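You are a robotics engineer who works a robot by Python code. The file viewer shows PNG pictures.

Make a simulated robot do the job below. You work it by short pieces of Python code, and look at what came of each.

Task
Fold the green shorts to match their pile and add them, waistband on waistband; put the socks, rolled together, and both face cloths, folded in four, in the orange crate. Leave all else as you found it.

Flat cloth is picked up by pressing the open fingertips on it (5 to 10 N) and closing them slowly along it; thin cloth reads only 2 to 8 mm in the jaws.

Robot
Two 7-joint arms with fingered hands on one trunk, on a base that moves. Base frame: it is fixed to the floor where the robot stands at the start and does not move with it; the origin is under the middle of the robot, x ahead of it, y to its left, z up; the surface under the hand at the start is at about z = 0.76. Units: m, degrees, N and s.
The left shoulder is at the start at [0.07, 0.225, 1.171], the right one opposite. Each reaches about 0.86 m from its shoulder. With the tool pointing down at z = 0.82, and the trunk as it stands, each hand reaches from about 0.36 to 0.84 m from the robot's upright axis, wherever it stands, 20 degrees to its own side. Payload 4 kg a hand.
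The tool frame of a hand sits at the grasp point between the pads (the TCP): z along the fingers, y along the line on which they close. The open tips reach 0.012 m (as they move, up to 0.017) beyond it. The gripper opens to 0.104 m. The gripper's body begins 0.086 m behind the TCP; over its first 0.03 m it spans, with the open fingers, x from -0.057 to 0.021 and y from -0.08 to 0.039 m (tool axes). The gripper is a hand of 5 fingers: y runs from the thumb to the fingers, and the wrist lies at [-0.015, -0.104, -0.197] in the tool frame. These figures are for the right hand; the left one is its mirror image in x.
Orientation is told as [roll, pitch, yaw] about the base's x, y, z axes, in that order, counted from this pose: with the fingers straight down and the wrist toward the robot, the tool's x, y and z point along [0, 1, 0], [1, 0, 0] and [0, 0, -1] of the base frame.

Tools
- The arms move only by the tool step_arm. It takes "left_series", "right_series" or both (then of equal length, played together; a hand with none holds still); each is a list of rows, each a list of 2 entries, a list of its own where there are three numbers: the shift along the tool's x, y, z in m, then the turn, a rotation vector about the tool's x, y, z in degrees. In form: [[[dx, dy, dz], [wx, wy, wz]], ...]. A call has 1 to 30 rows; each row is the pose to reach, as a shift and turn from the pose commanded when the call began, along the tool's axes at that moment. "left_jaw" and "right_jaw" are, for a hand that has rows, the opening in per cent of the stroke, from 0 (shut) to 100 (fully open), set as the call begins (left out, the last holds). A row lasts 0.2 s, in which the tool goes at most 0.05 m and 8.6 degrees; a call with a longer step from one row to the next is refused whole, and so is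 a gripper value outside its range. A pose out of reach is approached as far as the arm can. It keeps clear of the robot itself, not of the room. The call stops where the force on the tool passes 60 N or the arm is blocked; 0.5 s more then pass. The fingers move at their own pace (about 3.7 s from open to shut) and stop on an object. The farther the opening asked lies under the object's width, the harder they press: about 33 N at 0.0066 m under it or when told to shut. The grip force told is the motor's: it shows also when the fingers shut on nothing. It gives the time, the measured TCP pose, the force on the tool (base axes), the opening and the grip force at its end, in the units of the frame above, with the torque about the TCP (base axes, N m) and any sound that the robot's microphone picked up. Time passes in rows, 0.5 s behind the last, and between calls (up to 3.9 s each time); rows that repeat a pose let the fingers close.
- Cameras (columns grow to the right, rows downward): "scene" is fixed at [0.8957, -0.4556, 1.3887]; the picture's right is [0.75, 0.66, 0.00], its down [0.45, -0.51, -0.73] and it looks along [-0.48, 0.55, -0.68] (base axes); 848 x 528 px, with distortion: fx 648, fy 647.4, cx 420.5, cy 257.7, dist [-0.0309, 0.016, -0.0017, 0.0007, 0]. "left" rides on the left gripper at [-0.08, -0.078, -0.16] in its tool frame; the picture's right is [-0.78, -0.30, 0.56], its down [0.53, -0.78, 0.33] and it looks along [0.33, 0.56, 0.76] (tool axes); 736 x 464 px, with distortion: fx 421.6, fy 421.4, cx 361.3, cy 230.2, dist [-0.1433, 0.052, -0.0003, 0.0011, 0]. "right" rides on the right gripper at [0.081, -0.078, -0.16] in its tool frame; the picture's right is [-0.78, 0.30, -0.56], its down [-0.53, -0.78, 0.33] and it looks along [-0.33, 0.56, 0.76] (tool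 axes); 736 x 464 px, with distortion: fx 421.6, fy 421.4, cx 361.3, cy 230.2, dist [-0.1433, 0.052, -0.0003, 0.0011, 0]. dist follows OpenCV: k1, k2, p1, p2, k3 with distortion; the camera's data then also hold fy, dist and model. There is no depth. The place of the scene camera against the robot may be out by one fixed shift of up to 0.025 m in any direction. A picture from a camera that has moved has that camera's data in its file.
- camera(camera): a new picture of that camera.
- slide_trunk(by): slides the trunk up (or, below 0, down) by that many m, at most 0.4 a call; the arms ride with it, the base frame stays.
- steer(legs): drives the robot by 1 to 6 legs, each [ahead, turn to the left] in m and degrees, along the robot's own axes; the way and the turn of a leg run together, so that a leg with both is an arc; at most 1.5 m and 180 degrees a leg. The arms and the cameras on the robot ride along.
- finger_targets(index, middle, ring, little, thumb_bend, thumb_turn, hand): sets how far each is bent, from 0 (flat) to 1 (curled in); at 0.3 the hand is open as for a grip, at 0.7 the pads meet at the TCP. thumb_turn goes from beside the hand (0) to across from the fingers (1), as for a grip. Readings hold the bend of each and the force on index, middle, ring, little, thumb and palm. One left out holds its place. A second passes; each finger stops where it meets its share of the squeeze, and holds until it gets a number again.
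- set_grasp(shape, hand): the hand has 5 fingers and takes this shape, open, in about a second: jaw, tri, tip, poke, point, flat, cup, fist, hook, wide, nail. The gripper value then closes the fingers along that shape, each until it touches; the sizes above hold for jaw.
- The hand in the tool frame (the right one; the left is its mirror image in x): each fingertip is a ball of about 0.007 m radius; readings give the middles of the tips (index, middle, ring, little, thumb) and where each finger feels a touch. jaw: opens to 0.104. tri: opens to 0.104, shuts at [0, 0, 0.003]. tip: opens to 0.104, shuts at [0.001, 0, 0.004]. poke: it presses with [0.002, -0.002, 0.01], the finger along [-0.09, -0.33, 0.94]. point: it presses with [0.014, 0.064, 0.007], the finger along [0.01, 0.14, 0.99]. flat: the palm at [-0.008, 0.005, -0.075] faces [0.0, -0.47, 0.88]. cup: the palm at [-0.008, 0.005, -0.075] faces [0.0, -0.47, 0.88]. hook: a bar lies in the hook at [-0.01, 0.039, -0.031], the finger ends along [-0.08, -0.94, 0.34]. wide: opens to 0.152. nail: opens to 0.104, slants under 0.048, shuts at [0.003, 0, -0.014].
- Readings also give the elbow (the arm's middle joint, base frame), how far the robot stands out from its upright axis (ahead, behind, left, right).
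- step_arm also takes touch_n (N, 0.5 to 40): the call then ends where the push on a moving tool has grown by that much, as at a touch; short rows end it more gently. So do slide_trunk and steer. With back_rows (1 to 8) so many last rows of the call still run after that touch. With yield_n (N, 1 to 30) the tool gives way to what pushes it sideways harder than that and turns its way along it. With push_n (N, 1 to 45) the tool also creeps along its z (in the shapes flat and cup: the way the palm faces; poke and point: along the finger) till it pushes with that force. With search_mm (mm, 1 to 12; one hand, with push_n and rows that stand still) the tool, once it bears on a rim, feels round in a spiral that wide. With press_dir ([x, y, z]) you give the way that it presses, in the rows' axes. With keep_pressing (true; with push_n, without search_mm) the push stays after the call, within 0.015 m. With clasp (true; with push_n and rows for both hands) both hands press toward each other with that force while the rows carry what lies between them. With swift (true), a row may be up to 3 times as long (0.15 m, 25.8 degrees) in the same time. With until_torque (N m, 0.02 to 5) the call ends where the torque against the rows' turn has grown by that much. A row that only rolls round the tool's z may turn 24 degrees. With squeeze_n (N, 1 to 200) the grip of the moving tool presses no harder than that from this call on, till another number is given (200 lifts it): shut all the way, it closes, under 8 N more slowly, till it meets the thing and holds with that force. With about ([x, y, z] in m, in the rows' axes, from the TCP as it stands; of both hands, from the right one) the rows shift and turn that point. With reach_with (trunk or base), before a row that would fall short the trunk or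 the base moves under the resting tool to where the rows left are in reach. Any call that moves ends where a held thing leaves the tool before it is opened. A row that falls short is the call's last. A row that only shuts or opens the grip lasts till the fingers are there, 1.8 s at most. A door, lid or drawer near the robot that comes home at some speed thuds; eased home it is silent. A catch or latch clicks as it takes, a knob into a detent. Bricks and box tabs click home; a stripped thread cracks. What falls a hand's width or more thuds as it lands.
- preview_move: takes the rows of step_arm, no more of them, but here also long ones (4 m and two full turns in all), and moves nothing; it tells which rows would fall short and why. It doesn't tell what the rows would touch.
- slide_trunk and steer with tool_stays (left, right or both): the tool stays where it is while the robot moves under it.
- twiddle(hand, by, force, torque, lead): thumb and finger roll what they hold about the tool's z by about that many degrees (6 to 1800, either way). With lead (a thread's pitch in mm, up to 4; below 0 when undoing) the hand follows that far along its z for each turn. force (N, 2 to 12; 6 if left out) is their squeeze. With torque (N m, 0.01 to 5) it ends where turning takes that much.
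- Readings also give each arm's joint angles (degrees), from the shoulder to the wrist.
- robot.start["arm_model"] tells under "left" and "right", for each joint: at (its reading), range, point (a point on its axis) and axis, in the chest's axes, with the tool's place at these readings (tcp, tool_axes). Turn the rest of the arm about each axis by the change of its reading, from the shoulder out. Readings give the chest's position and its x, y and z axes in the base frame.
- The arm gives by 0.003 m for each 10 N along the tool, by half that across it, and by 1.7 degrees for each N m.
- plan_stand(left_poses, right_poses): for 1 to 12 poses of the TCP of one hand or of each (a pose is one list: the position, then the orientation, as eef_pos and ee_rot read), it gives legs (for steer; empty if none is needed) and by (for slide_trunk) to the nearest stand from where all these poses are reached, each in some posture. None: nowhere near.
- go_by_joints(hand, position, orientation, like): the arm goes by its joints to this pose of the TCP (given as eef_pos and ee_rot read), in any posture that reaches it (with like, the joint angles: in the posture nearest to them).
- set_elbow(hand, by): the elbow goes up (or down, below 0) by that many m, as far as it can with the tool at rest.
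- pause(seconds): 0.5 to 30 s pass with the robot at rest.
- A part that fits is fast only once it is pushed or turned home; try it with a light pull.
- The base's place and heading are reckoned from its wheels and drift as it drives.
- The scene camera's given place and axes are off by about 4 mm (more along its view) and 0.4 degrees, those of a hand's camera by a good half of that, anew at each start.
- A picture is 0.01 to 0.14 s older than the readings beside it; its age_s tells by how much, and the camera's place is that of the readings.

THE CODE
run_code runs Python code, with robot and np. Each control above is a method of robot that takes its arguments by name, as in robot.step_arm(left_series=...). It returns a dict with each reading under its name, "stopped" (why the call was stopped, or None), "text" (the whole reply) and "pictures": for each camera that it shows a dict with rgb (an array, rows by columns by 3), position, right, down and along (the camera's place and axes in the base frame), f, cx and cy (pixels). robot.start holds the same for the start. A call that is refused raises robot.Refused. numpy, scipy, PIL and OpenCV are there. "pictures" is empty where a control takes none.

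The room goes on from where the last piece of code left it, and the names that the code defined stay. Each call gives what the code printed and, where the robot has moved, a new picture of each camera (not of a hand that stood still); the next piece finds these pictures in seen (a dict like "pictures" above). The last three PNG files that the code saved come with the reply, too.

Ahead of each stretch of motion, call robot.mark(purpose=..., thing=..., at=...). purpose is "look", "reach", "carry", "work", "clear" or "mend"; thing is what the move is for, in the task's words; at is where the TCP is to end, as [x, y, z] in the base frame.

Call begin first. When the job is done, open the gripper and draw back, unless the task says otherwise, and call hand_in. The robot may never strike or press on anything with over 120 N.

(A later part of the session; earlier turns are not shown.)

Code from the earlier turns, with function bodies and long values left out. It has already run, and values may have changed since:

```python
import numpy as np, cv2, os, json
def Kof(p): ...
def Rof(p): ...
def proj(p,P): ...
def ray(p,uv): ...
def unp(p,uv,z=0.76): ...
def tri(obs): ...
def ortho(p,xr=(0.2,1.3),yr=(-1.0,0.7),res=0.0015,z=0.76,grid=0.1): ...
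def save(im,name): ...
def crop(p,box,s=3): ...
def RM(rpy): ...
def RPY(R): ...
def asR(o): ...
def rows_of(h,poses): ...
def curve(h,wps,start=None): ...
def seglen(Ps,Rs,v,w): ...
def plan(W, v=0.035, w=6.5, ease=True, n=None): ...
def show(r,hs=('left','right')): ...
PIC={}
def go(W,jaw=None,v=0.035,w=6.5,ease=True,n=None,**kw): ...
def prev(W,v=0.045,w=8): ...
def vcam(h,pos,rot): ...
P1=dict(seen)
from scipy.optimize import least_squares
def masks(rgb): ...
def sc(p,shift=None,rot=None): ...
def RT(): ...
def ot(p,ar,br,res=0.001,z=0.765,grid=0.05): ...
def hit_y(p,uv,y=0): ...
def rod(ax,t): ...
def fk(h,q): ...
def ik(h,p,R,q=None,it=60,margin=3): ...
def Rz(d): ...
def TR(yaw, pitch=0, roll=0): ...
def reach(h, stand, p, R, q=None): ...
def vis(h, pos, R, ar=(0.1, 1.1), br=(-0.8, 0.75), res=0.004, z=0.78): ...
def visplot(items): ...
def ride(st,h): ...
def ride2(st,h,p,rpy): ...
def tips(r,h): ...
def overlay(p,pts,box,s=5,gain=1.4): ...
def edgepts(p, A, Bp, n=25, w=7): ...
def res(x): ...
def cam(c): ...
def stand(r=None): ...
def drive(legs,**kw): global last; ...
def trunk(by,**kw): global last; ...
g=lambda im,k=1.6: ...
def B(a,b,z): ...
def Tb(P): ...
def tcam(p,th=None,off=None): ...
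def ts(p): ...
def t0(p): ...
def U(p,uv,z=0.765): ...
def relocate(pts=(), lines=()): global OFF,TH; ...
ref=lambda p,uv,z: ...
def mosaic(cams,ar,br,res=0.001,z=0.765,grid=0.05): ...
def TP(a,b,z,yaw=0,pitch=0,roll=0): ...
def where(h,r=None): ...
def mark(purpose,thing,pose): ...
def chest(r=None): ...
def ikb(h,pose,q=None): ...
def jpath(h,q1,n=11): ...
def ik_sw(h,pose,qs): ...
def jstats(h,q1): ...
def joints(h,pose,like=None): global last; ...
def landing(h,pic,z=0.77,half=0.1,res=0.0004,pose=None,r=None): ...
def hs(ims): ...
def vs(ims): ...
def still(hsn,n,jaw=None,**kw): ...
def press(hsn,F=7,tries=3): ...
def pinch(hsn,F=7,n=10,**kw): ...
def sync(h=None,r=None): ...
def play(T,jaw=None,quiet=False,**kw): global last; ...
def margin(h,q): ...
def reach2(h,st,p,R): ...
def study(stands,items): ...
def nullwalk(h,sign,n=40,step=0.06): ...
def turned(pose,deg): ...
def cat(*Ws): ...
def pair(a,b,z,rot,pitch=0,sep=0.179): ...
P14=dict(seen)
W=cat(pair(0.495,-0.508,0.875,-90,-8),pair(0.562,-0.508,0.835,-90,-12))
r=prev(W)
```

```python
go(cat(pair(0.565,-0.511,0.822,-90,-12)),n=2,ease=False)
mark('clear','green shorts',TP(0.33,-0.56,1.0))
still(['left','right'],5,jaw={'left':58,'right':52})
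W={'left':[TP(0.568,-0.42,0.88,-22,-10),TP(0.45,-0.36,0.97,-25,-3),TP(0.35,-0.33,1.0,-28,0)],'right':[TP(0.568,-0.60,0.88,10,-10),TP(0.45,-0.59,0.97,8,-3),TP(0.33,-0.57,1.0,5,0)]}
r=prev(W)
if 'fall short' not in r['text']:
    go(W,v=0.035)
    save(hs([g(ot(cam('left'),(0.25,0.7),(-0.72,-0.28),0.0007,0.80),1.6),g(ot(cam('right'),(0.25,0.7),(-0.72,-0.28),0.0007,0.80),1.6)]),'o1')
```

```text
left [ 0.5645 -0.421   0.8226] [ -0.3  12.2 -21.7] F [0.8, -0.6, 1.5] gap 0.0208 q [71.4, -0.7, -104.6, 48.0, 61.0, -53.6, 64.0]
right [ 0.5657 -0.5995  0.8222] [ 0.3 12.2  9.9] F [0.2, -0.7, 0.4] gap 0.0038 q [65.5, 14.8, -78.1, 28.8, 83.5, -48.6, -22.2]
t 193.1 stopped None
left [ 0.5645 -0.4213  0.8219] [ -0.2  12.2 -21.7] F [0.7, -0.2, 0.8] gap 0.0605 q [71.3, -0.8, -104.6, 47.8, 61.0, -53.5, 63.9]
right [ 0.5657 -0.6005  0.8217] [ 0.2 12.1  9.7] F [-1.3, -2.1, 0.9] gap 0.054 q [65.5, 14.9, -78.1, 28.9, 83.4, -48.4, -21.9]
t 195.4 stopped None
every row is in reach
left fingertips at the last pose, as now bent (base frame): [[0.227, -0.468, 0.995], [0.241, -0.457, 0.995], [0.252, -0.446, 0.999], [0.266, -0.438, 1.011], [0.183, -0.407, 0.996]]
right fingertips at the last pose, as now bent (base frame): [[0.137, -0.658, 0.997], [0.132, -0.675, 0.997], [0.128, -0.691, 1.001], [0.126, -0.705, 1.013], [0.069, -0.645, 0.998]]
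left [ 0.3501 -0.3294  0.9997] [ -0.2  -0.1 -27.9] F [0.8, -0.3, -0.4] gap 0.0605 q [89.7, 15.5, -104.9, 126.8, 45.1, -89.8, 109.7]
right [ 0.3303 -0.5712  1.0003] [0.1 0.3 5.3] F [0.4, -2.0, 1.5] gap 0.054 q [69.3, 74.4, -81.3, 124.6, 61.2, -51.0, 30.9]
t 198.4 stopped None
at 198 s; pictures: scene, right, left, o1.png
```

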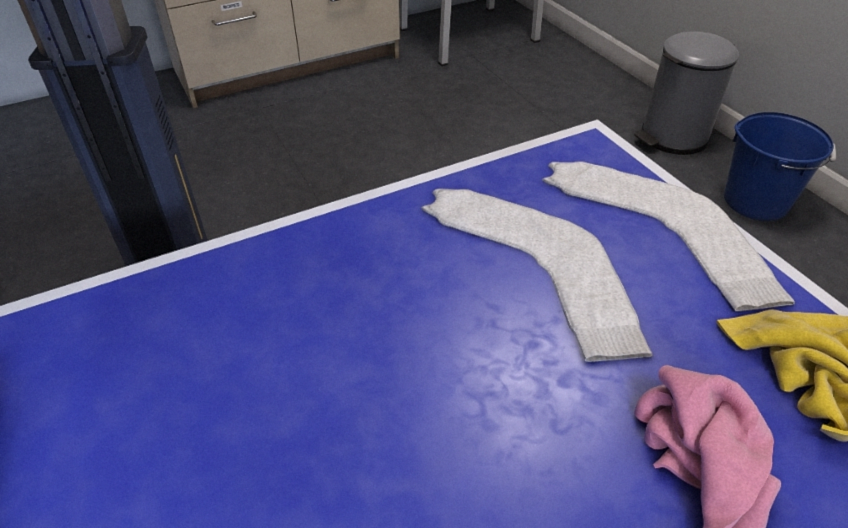

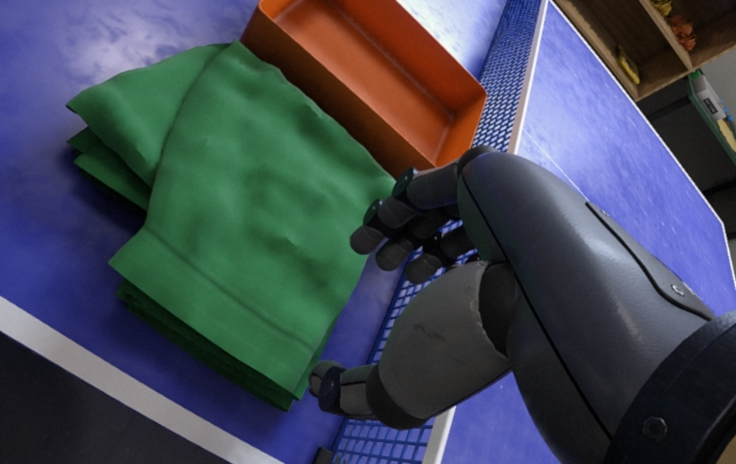

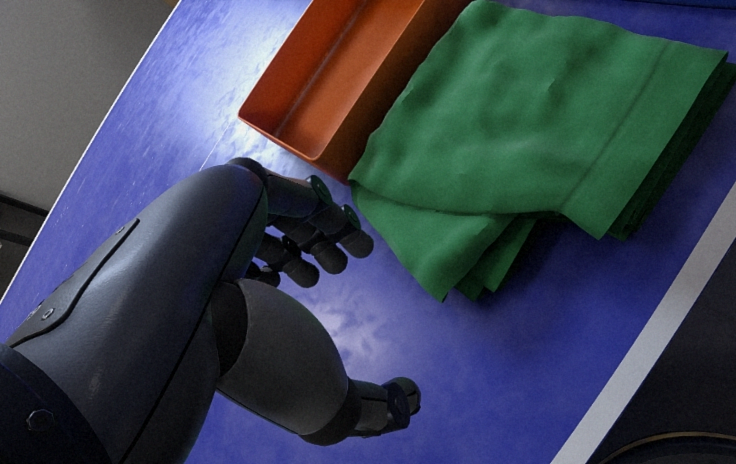

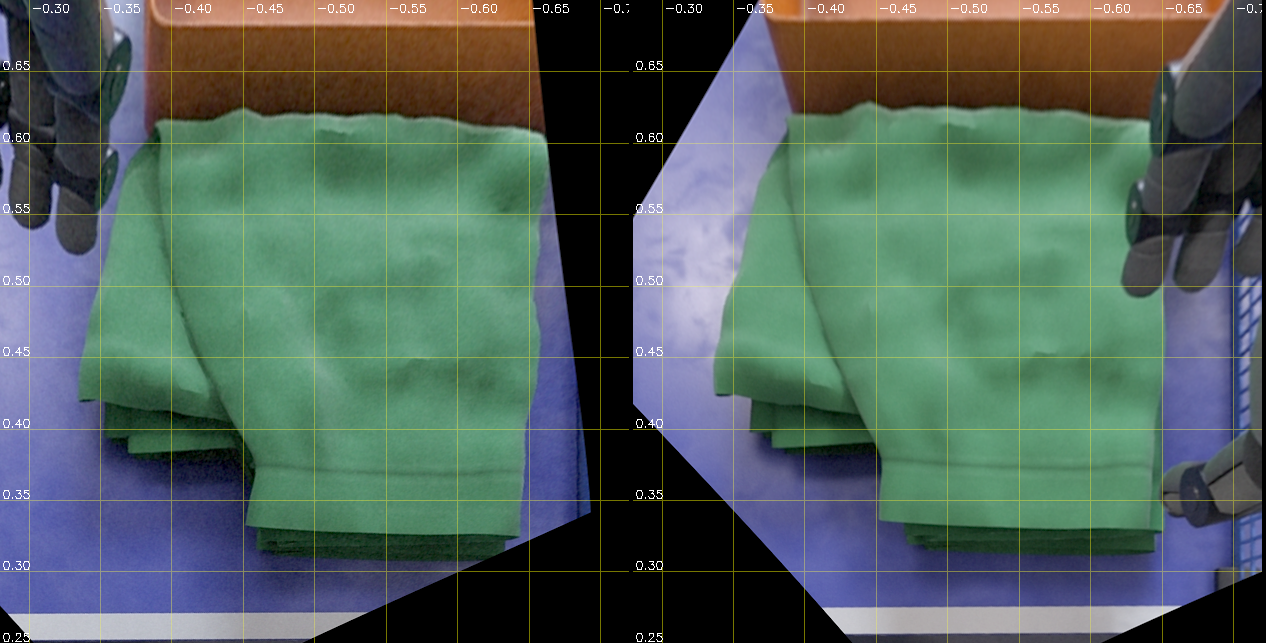

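```python
P15=dict(seen); s15=ts(P15['scene'])
from scipy.spatial import cKDTree
rgb=cv2.GaussianBlur(P15['scene']['rgb'],(0,0),0.8).astype(float)
m=((rgb[...,0]>120)&(abs(rgb[...,0]-rgb[...,2])<22)&(abs(rgb[...,0]-rgb[...,1])<16)).astype(np.uint8)
poly1=np.zeros_like(m); cv2.fillPoly(poly1,[np.array([(415,205),(435,183),(480,186),(610,228),(660,362),(580,370),(530,265),(430,228)])],1)
poly2=np.zeros_like(m); cv2.fillPoly(poly2,[np.array([(538,178),(550,157),(600,160),(690,185),(722,208),(735,228),(765,257),(800,305),(730,316),(660,225),(560,200)])],1)
def outline(mm,c,z):
    mm=cv2.morphologyEx(mm,cv2.MORPH_CLOSE,np.ones((3,3),np.uint8)); cs,_=cv2.findContours(mm,cv2.RETR_EXTERNAL,cv2.CHAIN_APPROX_NONE); cc=max(cs,key=cv2.contourArea)[:,0,:]
    return unp(c,cc,z)[:,:2]
O1,O2=outline(m*poly1,s15,0.766),outline(m*poly2,s15,0.766)
def rig(x,Pp,c): return (Pp-c)@Rz(x[2])[:2,:2].T+c+x[:2]
tr_=cKDTree(O1); c2=O2.mean(0)
o=least_squares(lambda x: tr_.query(rig(x,O2,c2))[0],[-0.02,-0.21,0],loss='soft_l1',f_scale=0.003,x_scale=[0.01,0.01,1]); X21=o.x; print(X21,np.median(o.fun),c2)
ar,br,rs=(0.25,0.8),(0.15,0.7),0.0005
im=ot(s15,ar,br,rs,0.766)
def px(ab,ar,br,rs): ab=np.atleast_2d(ab); return np.c_[(br[1]-ab[:,1])/rs,(ar[1]-ab[:,0])/rs].astype(np.int32)
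cv2.polylines(im,[px(rig(X21,O2,c2),ar,br,rs)],True,(255,0,0),1)
save(im,'o1')
```

```text
[-0.0206 -0.2094 -2.9365] 0.0010566935129532355 [0.5243 0.5538]
at 198 s; pictures: o1.png
```

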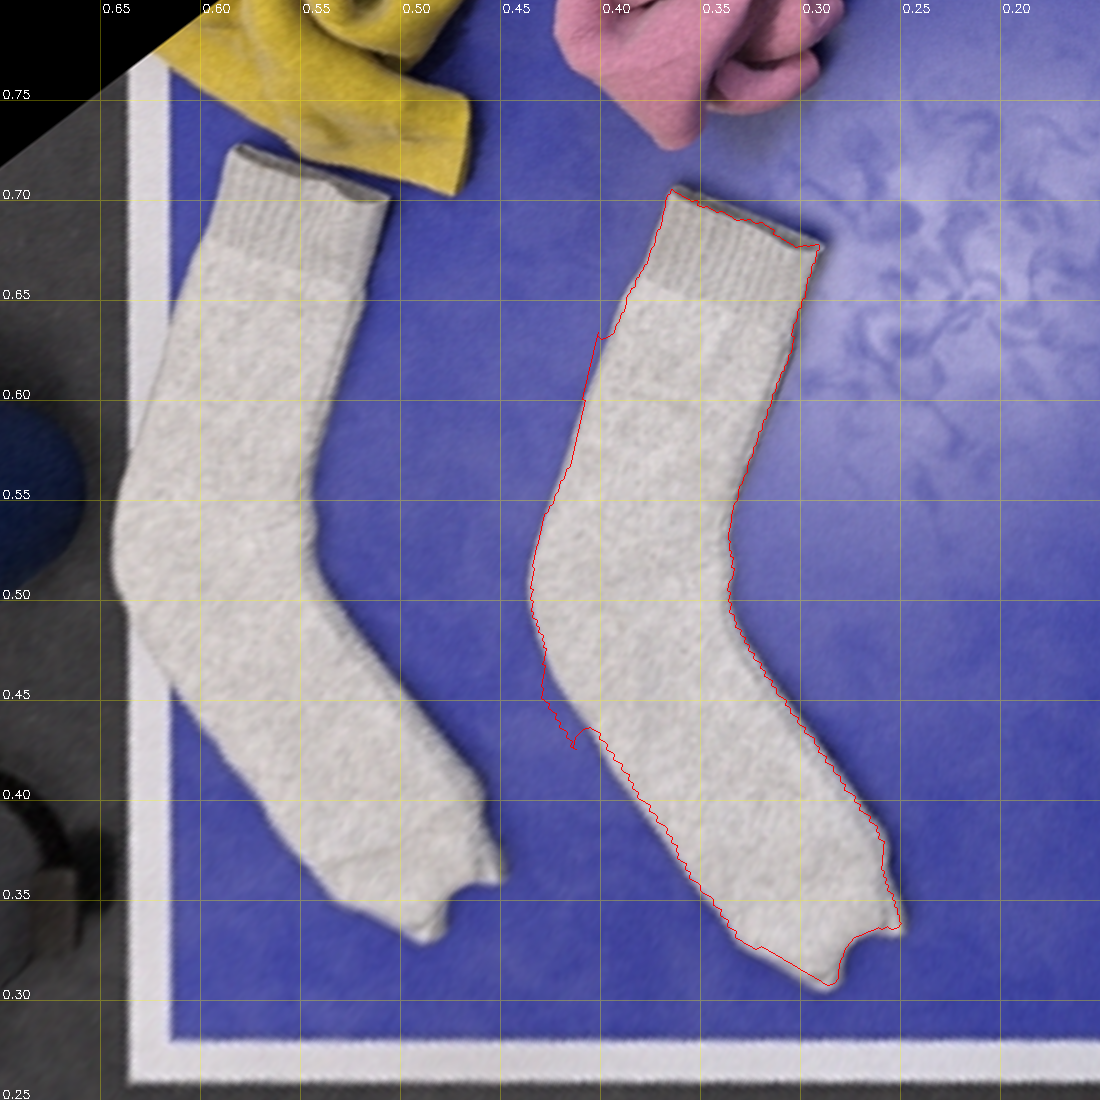

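```python
toe2,cuf2=np.array([0.390,0.503]),np.array([0.674,0.558]); toe1,cuf1=rig(X21,toe2,c2),rig(X21,cuf2,c2); print(toe1,cuf1)
items=[('left',(*toe2,0.773),TR(35)),('right',(*cuf2,0.773),TR(72)),('left',(*toe1,0.79),TR(32)),('right',(*cuf1,0.79),TR(69)),('left',(*toe1,0.775),TR(35,5)),('left',(0.45,0.35,0.80),TR(35,-30)),('left',(0.56,0.37,0.80),TR(-15,-30)),('right',(*toe1,0.775),TR(35,5)),('right',(0.45,0.35,0.80),TR(35,-30)),('right',(0.56,0.37,0.80),TR(-15,-30)),('right',(0.68,0.33,0.80),TR(-15,-30))]
study([(a,b,hd,dz) for a,b in ((0.0,0.12),(0.03,0.16),(0.0,0.22)) for hd in (20,35,50) for dz in (0.0,0.1)],items)
```

```text
[0.3669 0.3006] [0.6534 0.341 ]
(0.0, 0.12, 20, 0.0)  l: ok29 r: X 94 l: ok18 r: ok31 l: ok19 l: ok23 l: ok28 r: ok29 r: ok26 r: ok17 r: X 31
(0.0, 0.12, 20, 0.1)  l: ok44 r: X185 l: ok26 r: ok 9 l: ok28 l: ok32 l: ok18 r: ok39 r: ok22 r: X  3 r: X 56
(0.0, 0.12, 35, 0.0)  l: ok38 r: X 70 l: ok15 r: ok56 l: ok17 l: ok26 l: X 17 r: ok19 r: ok25 r: ok22 r: ok31
(0.0, 0.12, 35, 0.1)  l: ok48 r: X109 l: ok31 r: ok49 l: ok32 l: ok22 l: X 37 r: ok35 r: ok34 r: ok34 r: X  7
(0.0, 0.12, 50, 0.0)  l: ok35 r: X  1 l: ok20 r: ok59 l: ok20 l: ok 4 l: X105 r: ok10 r: ok25 r: ok21 r: ok27
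(0.0, 0.12, 50, 0.1)  l: ok31 r: X 56 l: ok20 r: ok70 l: ok20 l: X 21 l: X126 r: ok27 r: ok34 r: ok31 r: ok39
(0.03, 0.16, 20, 0.0)  l: ok22 r: X 54 l: ok17 r: ok42 l: ok18 l: ok20 l: ok30 r: ok21 r: ok25 r: ok23 r: ok21
(0.03, 0.16, 20, 0.1)  l: ok37 r: X106 l: ok22 r: ok35 l: ok25 l: ok29 l: ok24 r: ok36 r: ok30 r: ok23 r: X 22
(0.03, 0.16, 35, 0.0)  l: ok32 r: X  9 l: ok13 r: ok60 l: ok14 l: ok23 l: X  1 r: ok12 r: ok23 r: ok20 r: ok26
(0.03, 0.16, 35, 0.1)  l: ok46 r: X 62 l: ok27 r: ok58 l: ok28 l: ok23 l: X 19 r: ok28 r: ok32 r: ok30 r: ok39
(0.03, 0.16, 50, 0.0)  l: ok36 r: ok48 l: ok16 r: ok48 l: ok18 l: ok 7 l: X 83 r: ok 4 r: ok24 r: ok20 r: ok26
(0.03, 0.16, 50, 0.1)  l: ok34 r: ok19 l: ok20 r: ok61 l: ok20 l: ok 3 l: X119 r: ok22 r: ok34 r: ok30 r: ok37
(0.0, 0.22, 20, 0.0)  l: ok23 r: X 62 l: ok11 r: ok48 l: ok12 l: ok21 l: ok18 r: ok15 r: ok25 r: ok23 r: ok29
(0.0, 0.22, 20, 0.1)  l: ok37 r: X122 l: ok20 r: ok41 l: ok22 l: ok29 l: ok 7 r: ok30 r: ok34 r: ok32 r: X 16
(0.0, 0.22, 35, 0.0)  l: ok27 r: ok21 l: ok 9 r: ok61 l: ok12 l: ok15 l: X 44 r: ok 6 r: ok24 r: ok21 r: ok28
(0.0, 0.22, 35, 0.1)  l: ok40 r: X 44 l: ok20 r: ok64 l: ok19 l: ok12 l: X 55 r: ok23 r: ok34 r: ok31 r: ok40
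(0.0, 0.22, 50, 0.0)  l: ok27 r: ok55 l: ok 7 r: ok50 l: ok 8 l: X 46 l: X139 r: X 17 r: ok25 r: ok24 r: ok28
(0.0, 0.22, 50, 0.1)  l: ok25 r: ok32 l: ok 9 r: ok63 l: ok 9 l: X 70 l: X184 r: ok18 r: ok36 r: ok34 r: ok39
at 198 s; pictures: none, as the robot has not moved
```

```python
mark('reach','socks',TP(*toe2,0.80))
drive([[0,104.5],[0.326,0],[0,-32]])
print(where('left'),where('right'))
```

```text
stand (np.float64(0.0396), np.float64(0.1707), np.float64(49.42), 0.099) dt 8.3 stopped None
(array([0.3142, 0.4613, 0.9992]), array([ 0.2, -0.2, 42.4])) (array([0.536 , 0.3637, 1.0012]), array([ 0.1,  0.3, 76.1]))
at 207 s; pictures: scene, right, left
```

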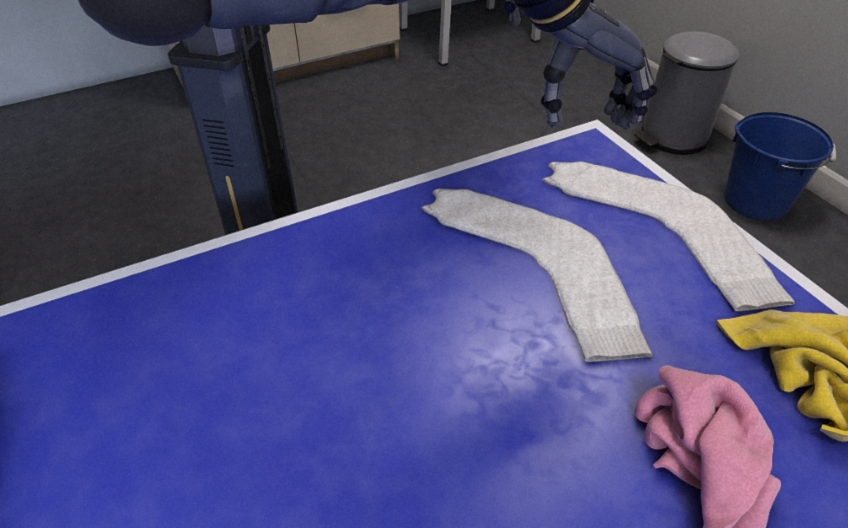

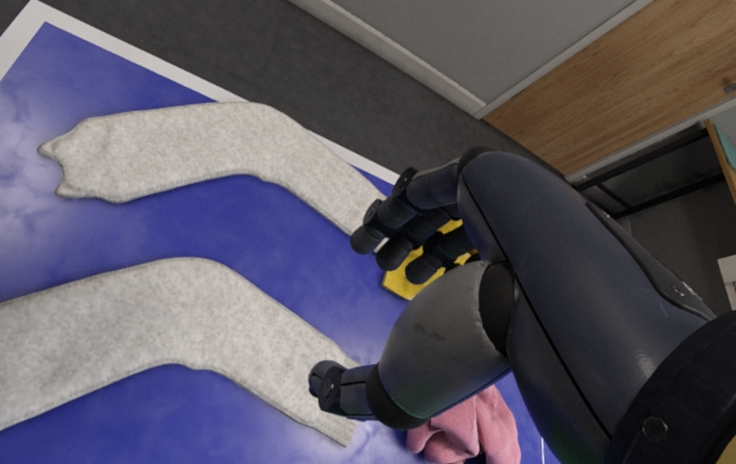

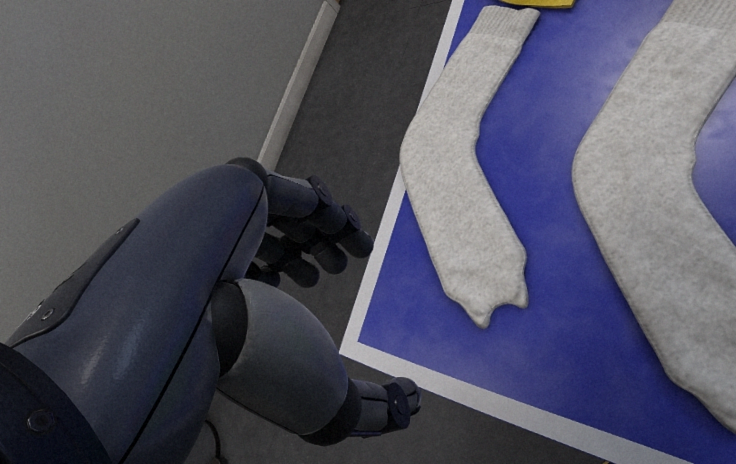

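```python
P16=dict(seen)
relocate([(P16['left'],(358,341),0.76,(0.273,0.6205)),(P16['right'],(45,22),0.76,(0.273,0.6205)),
          (P16['left'],(484,327),0.764,unp(s15,(552,163),0.764)[0,:2]),(P16['right'],(38,149),0.764,unp(s15,(552,163),0.764)[0,:2]),
          (P16['left'],(541,11),0.765,unp(s15,(735,311),0.765)[0,:2]),(P16['right'],(345,447),0.765,unp(s15,(585,362),0.765)[0,:2])],
         [(P16['left'],edgepts(P16['left'],(400,355),(650,461),4,4),0,0.273)])
ar,br,rs=(0.25,0.8),(0.2,0.7),0.0008
ims=[]
for h in ('left','right'):
    im=ot(P16[h],ar,br,rs,0.766); cv2.polylines(im,[px(O1,ar,br,rs),px(O2,ar,br,rs)],True,(255,0,0),1); ims.append(im)
save(hs(ims),'o1'); print(stand())
```

```text
TH -21.42 OFF [-0.0036 -0.0104  0.    ] res mm [  0.7  -0.3   2.7   3.3  -1.7  -6.2   0.2  -1.2   2.9  -0.2   3.6   3.1  -0.2   0.3  -8.  -10.7]
(np.float64(0.0358), np.float64(0.158), np.float64(49.72), 0.099)
at 207 s; pictures: o1.png
```

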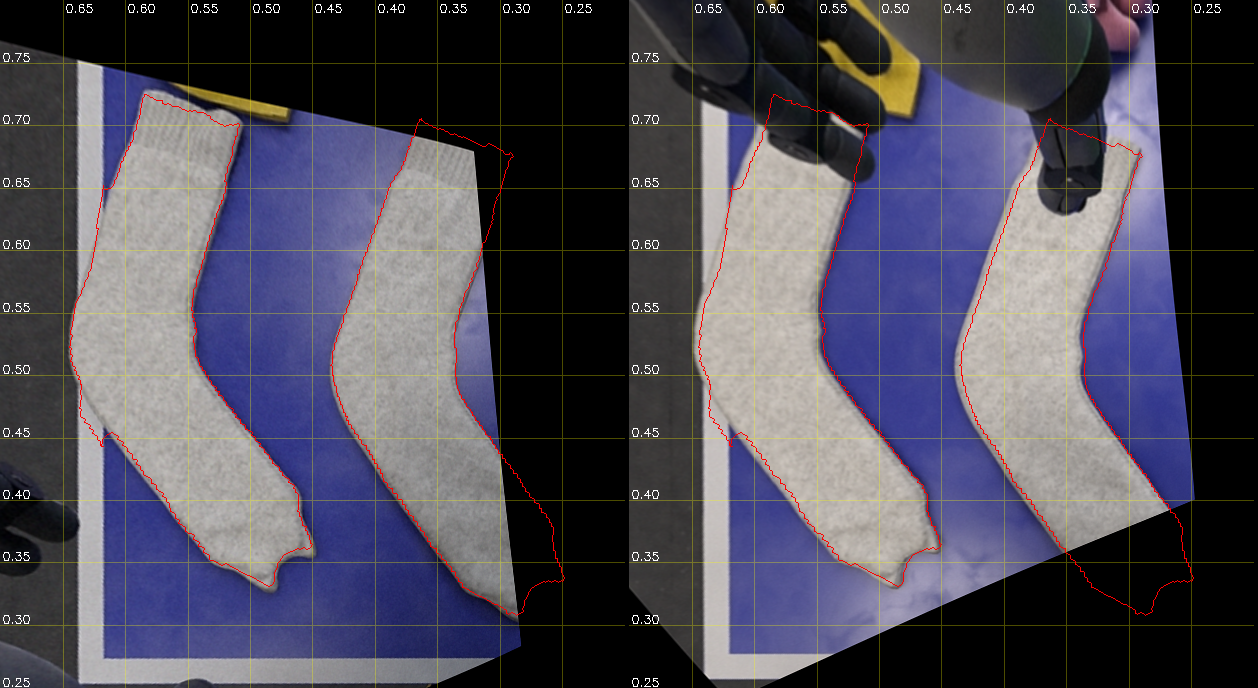

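```python
W={'left':[TP(0.386,0.500,0.83,35,1.5),TP(*toe2,0.776,35,1.5)],'right':[TP(0.668,0.55,0.83,72,1.5),TP(*cuf2,0.776,72,1.5)]}
mark('reach','socks',W['left'][-1])
r=prev(W)
if 'fall short' not in r['text']:
    go(W,jaw={'left':50,'right':50})
    if press(['left','right'],7):
        pinch(['left','right'],7,n=8)
        QL,QR=cam('left'),cam('right')
        mark('carry','socks',TP(*toe1,0.79))
        go({'left':[TP(0.392,0.49,0.825,35)],'right':[TP(0.672,0.545,0.825,72)]},n=4)
        save(hs([g(crop(QL,(270,200,520,460),3),1.2),g(crop(QR,(200,200,450,460),3),1.2)]),'c1')
```

```text
every row is in reach
left fingertips at the last pose, as now bent (base frame): [[0.591, 0.337, 0.773], [0.588, 0.353, 0.773], [0.584, 0.369, 0.777], [0.583, 0.385, 0.789], [0.517, 0.325, 0.772]]
right fingertips at the last pose, as now bent (base frame): [[0.856, 0.311, 0.773], [0.869, 0.3, 0.773], [0.883, 0.29, 0.777], [0.894, 0.283, 0.789], [0.816, 0.254, 0.772]]
left [0.3904 0.5027 0.7759] [-0.  -1.4 35. ] F [0.2, 0.5, 2.3] gap 0.0518 q [65.7, 9.4, -115.5, 86.0, 20.1, -58.3, 97.4]
right [0.6741 0.5574 0.7757] [ 0.2 -1.5 72.1] F [0.3, -1.5, 1.2] gap 0.0524 q [57.9, 18.2, -74.2, 27.3, 88.8, -28.9, -26.2]
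t 209.4 stopped None
press [6.7, 5.5] [0.773, 0.7733]
left [0.3906 0.5025 0.7728] [ 0.1 -1.7 35.1] F [-0.7, 1.7, 9.1] gap 0.0 q [64.9, 9.3, -115.3, 85.1, 19.5, -58.0, 97.3]
right [0.674  0.5583 0.7732] [ 0.  -1.7 72.1] F [0.2, -1.5, 6.2] gap 0.0 q [57.7, 16.6, -72.5, 24.2, 90.0, -28.8, -29.6]
t 215.3 stopped None
left (array([0.3906, 0.5025, 0.7728]), array([ 0.1, -1.7, 35.1])) [[-0.0066, 0.0034, 0.0044], [0.0103, 0.0017, 0.0037], [0.0265, -0.0014, 0.0004], [0.0425, 0.0011, -0.0117], [-0.001, -0.0087, 0.0028]]
right (array([0.674 , 0.5583, 0.7732]), array([ 0. , -1.7, 72.1])) [[0.0063, 0.0035, 0.0055], [-0.012, -0.0002, 0.0043], [-0.0279, 0.0, 0.0005], [-0.0435, 0.0022, -0.0123], [0.0019, -0.0106, 0.0037]]
left [0.3911 0.49   0.8263] [-0.3  0.2 35. ] F [0.0, 1.5, -0.1] gap 0.0 q [70.4, 10.5, -112.5, 93.5, 26.6, -63.6, 94.8]
right [0.6721 0.5443 0.8242] [ 0.   0.2 71.7] F [1.4, -0.3, 0.5] gap 0.0 q [61.5, 28.4, -79.7, 46.8, 77.4, -33.7, -5.4]
t 216.6 stopped None
at 217 s; pictures: scene, right, left, c1.png
```

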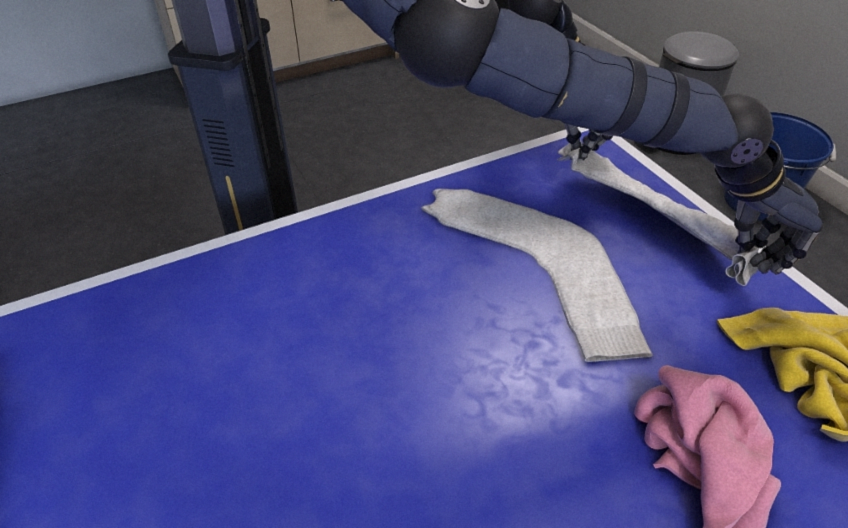

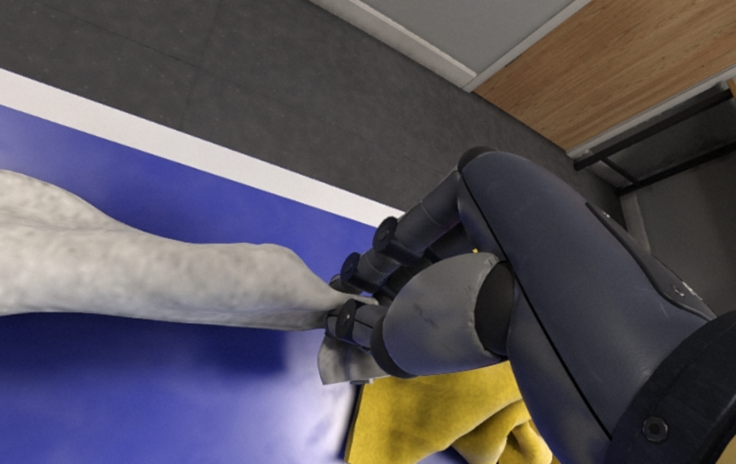

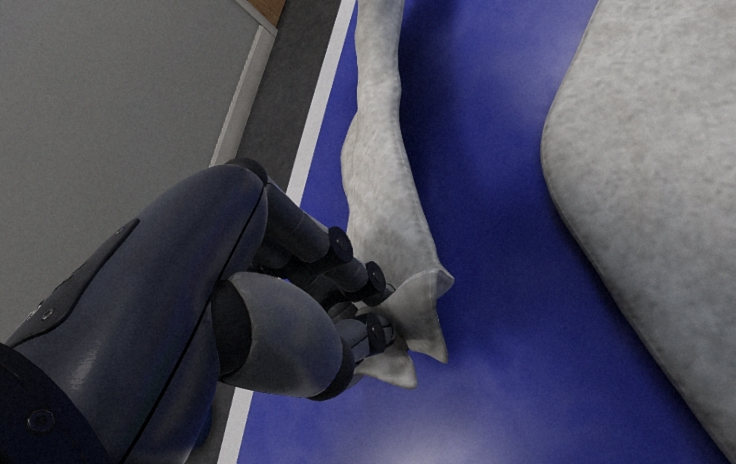

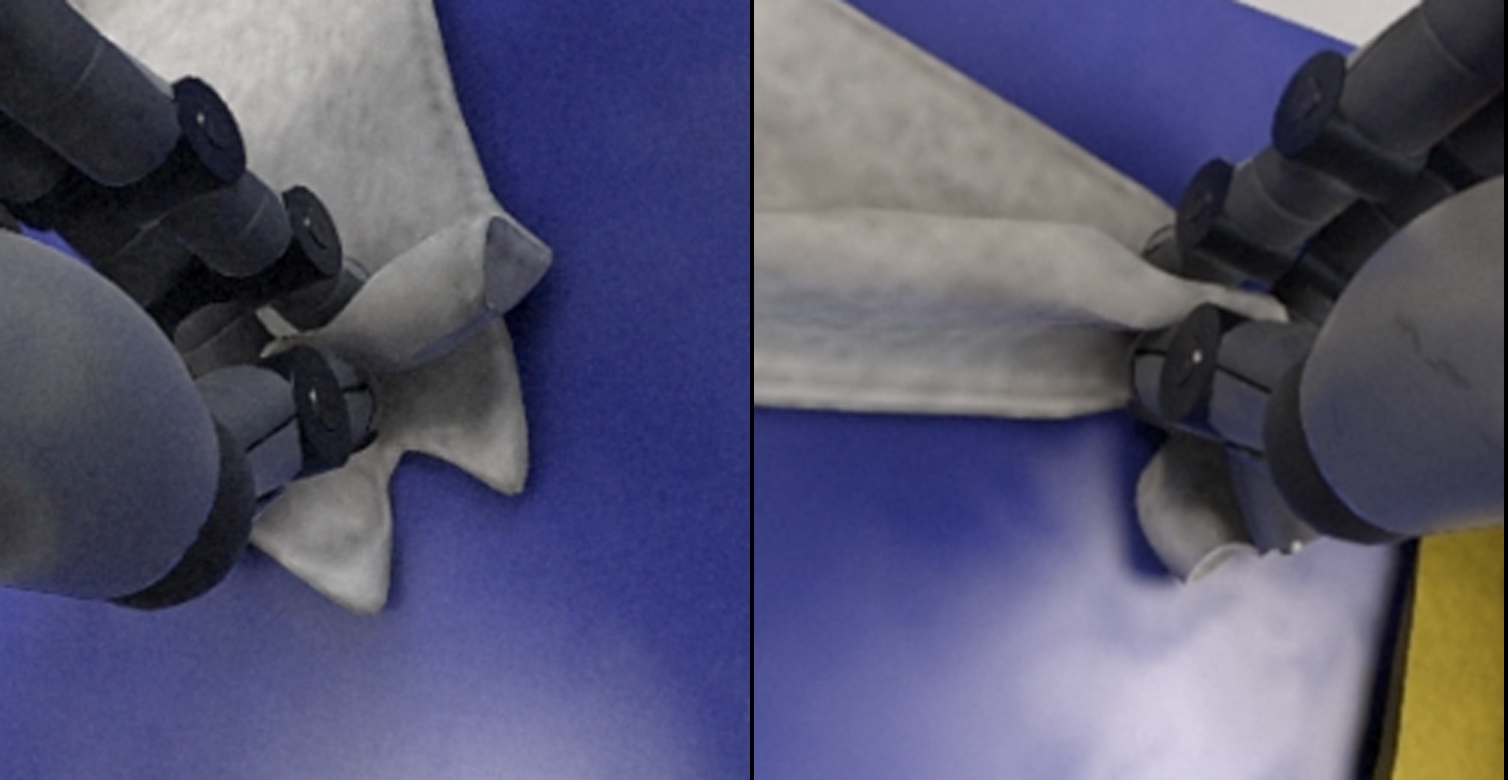

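```python
tf=toe1+[0.016,0.011]; cf=cuf1
W={'left':[TP(tf[0]+0.003,tf[1]+0.10,0.855,33),TP(tf[0]+0.002,tf[1]+0.055,0.83,32),TP(*tf,0.790,32)],'right':[TP(cf[0]+0.006,cf[1]+0.11,0.855,70),TP(cf[0]+0.003,cf[1]+0.055,0.83,69),TP(*cf,0.790,69)]}
r=prev(W)
if 'fall short' not in r['text']:
    go(W,v=0.02)
    ar,br,rs=(0.25,0.78),(0.15,0.55),0.0008
    ims=[]
    for c in (ts(cam('scene')),cam('left'),cam('right')):
        im=ot(c,ar,br,rs,0.772); cv2.polylines(im,[px(O1,ar,br,rs)],True,(255,0,0),1); ims.append(im)
    save(hs(ims),'o1')
```

```text
every row is in reach
left fingertips at the last pose, as now bent (base frame): [[0.483, 0.153, 0.784], [0.477, 0.171, 0.785], [0.472, 0.185, 0.789], [0.471, 0.202, 0.801], [0.47, 0.158, 0.787]]
right fingertips at the last pose, as now bent (base frame): [[0.739, 0.095, 0.785], [0.748, 0.079, 0.786], [0.762, 0.068, 0.79], [0.774, 0.06, 0.802], [0.733, 0.082, 0.786]]
left [0.3833 0.312  0.7894] [ 0.1 -0.1 32. ] F [0.5, 2.5, 1.3] gap 0.0 q [46.8, -4.6, -105.2, 90.1, 8.9, -81.5, 91.6]
right [0.6539 0.3407 0.7901] [ 0.   0.3 69.3] F [0.7, 1.2, 0.8] gap 0.0 q [49.3, 60.9, -84.4, 83.7, 60.7, -22.2, 16.4]
t 219.9 stopped None
at 220 s; pictures: scene, right, left, o1.png
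```

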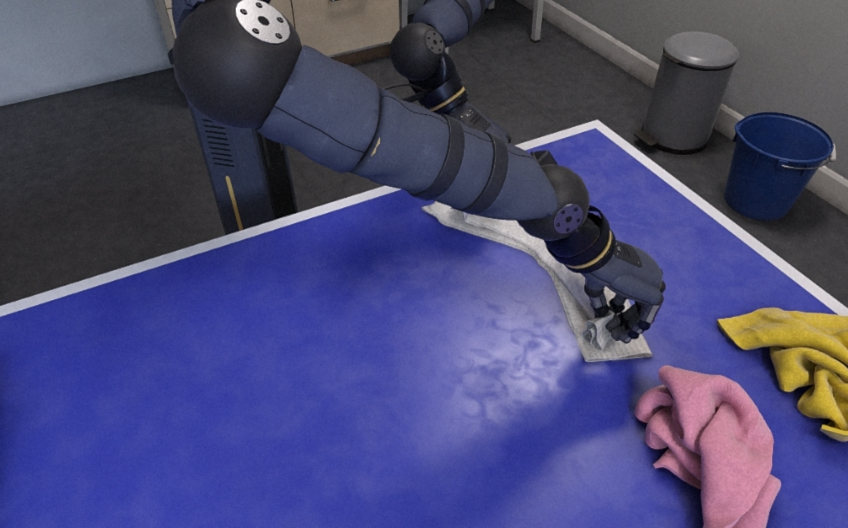

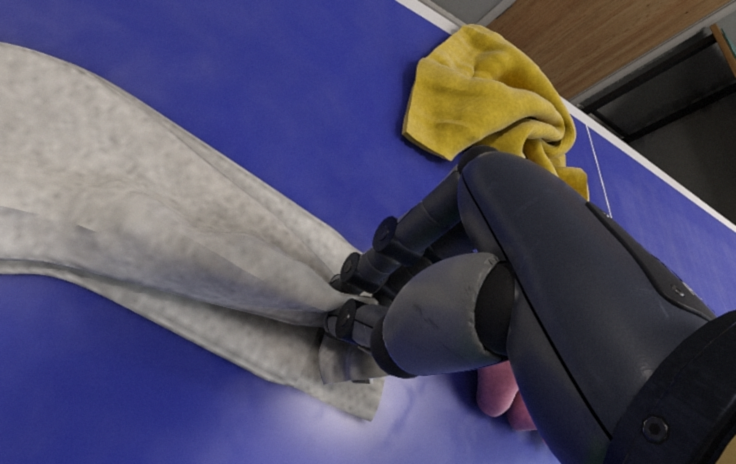

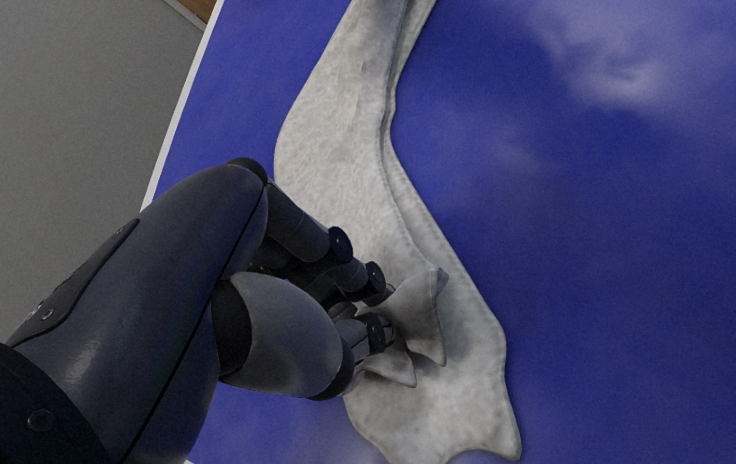

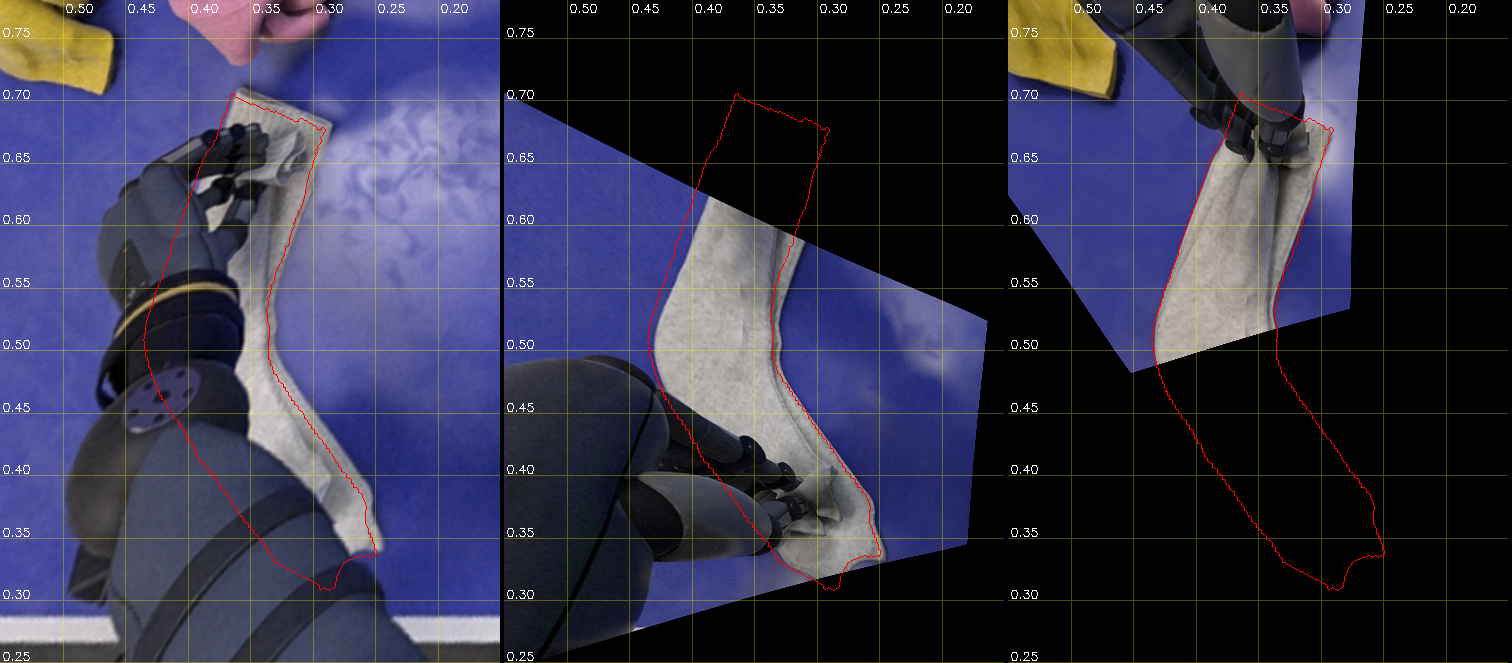

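```python
go({'left':[TP(tf[0]-0.004,tf[1]-0.003,0.781,33,1.5)],'right':[TP(cf[0],cf[1],0.781,69,1.5)]},n=2,ease=False)
mark('clear','socks',TP(0.36,0.30,0.86))
still(['left','right'],6,jaw={'left':60,'right':55})
W={'left':[TP(tf[0]-0.008,tf[1]-0.004,0.82,33),TP(0.33,0.36,0.90,35),TP(0.26,0.52,0.93,40)],'right':[TP(cf[0],cf[1],0.82,69),TP(0.53,0.27,0.89,55),TP(0.37,0.22,0.88,40)]}
r=prev(W)
if 'fall short' not in r['text']:
    go(W,v=0.035)
    ims=[]
    for c in (ts(cam('scene')),cam('left'),cam('right')):
        im=ot(c,ar,br,rs,0.772); cv2.polylines(im,[px(O1,ar,br,rs)],True,(255,0,0),1); ims.append(im)
    save(hs(ims),'o1')
```

```text
left [0.3788 0.3091 0.7807] [ 0.2 -1.2 32.5] F [0.4, 1.8, 1.7] gap 0.0 q [42.8, -3.9, -103.6, 89.6, 4.1, -81.9, 90.3]
right [0.6528 0.3418 0.7814] [-0.1 -1.6 68.8] F [2.6, -2.5, 2.5] gap 0.0 q [46.8, 60.5, -83.1, 83.2, 55.9, -19.6, 20.3]
t 220.8 stopped None
left [0.3787 0.3087 0.7805] [ 0.2 -1.2 32.5] F [0.1, 1.8, 1.6] gap 0.0629 q [42.8, -3.9, -103.6, 89.6, 4.1, -81.9, 90.3]
right [0.653  0.3411 0.7806] [-0.1 -1.5 68.8] F [2.2, -3.0, 2.6] gap 0.0567 q [46.8, 60.5, -83.2, 83.1, 56.0, -19.6, 20.1]
t 222.9 stopped None
right hand would fall short: row 9, 10 (row 9: joint 4 at its end (1 is at the shoulder); short by 0.029 m and 3.0 degrees; the last pose is in reach with the trunk moved by 0.05 m; with reach_with the robot looks for a place from which the rows are in reach)
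left fingertips at the last pose, as now bent (base frame): [[0.475, 0.404, 0.926], [0.47, 0.42, 0.926], [0.466, 0.436, 0.93], [0.462, 0.452, 0.942], [0.4, 0.385, 0.927]]
right fingertips at the last pose, as now bent (base frame): [[0.465, 0.095, 0.876], [0.47, 0.079, 0.876], [0.476, 0.063, 0.88], [0.482, 0.049, 0.892], [0.398, 0.066, 0.876]]
at 223 s; pictures: scene, right, left
```

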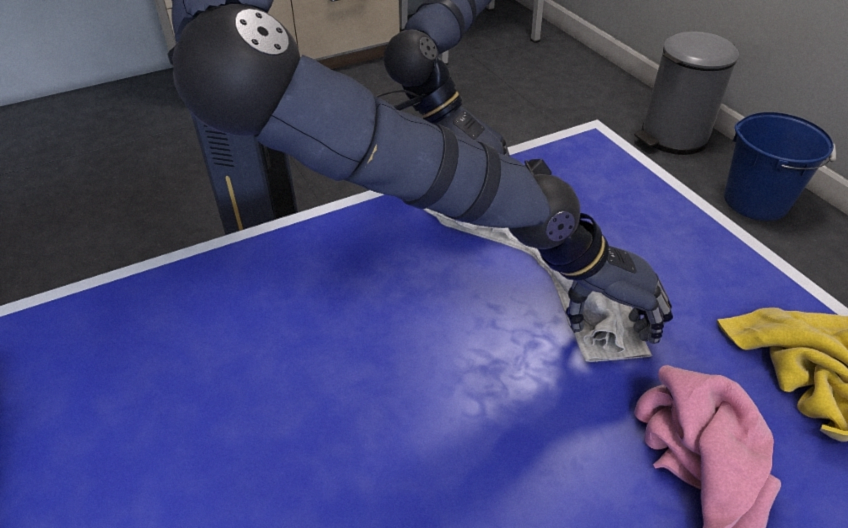

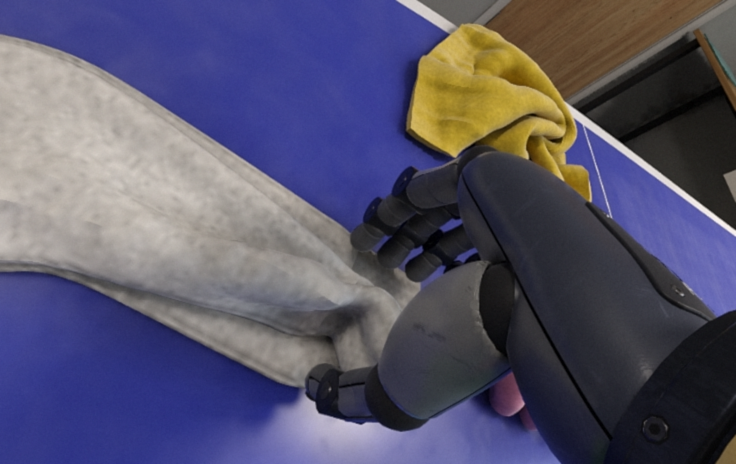

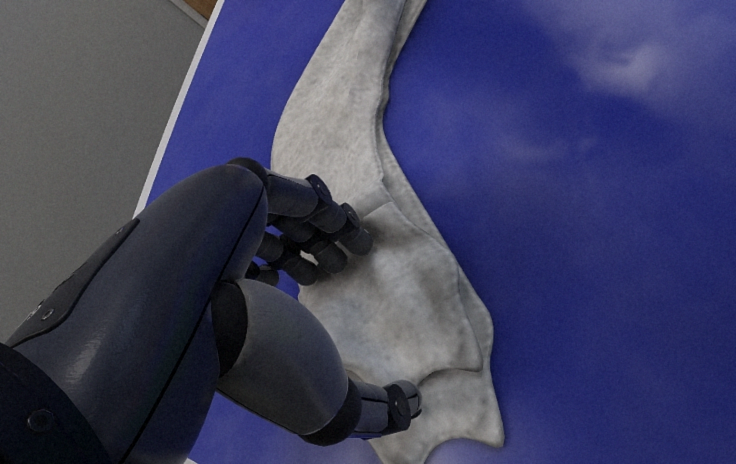

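```python
W={'left':[TP(tf[0]-0.008,tf[1]-0.004,0.805,33),TP(0.36,0.296,0.825,35,3),TP(0.345,0.286,0.825,35,4)],'right':[TP(cf[0],cf[1],0.82,69),TP(0.62,0.22,0.90,55),TP(0.52,0.02,0.93,30)]}
r=prev(W)
if 'fall short' not in r['text']:
    go(W,v=0.035)
    ims=[]
    for c in (ts(cam('scene')),cam('left')):
        im=ot(c,ar,br,rs,0.772); cv2.polylines(im,[px(O1,ar,br,rs)],True,(255,0,0),1); ims.append(im)
    save(hs(ims+[landing('left',PIC['left'],0.768)]),'o1')
```

```text
every row is in reach
left fingertips at the last pose, as now bent (base frame): [[0.471, 0.152, 0.824], [0.467, 0.168, 0.824], [0.464, 0.184, 0.828], [0.461, 0.2, 0.84], [0.395, 0.139, 0.819]]
right fingertips at the last pose, as now bent (base frame): [[0.534, -0.152, 0.925], [0.536, -0.169, 0.925], [0.539, -0.186, 0.928], [0.543, -0.201, 0.94], [0.463, -0.169, 0.925]]
left [0.345  0.2863 0.8245] [-0.1 -3.9 35.3] F [0.3, 1.1, -0.1] gap 0.0629 q [29.7, -1.5, -94.4, 101.3, -10.8, -93.9, 81.1]
right [0.5204 0.0201 0.9284] [ 0.3 -0.3 29.8] F [1.9, -1.8, 1.2] gap 0.0567 q [57.6, 126.8, -116.0, 139.4, -5.6, -27.0, 96.1]
t 226.2 stopped None
at 226 s; pictures: scene, right, left, o1.png
```

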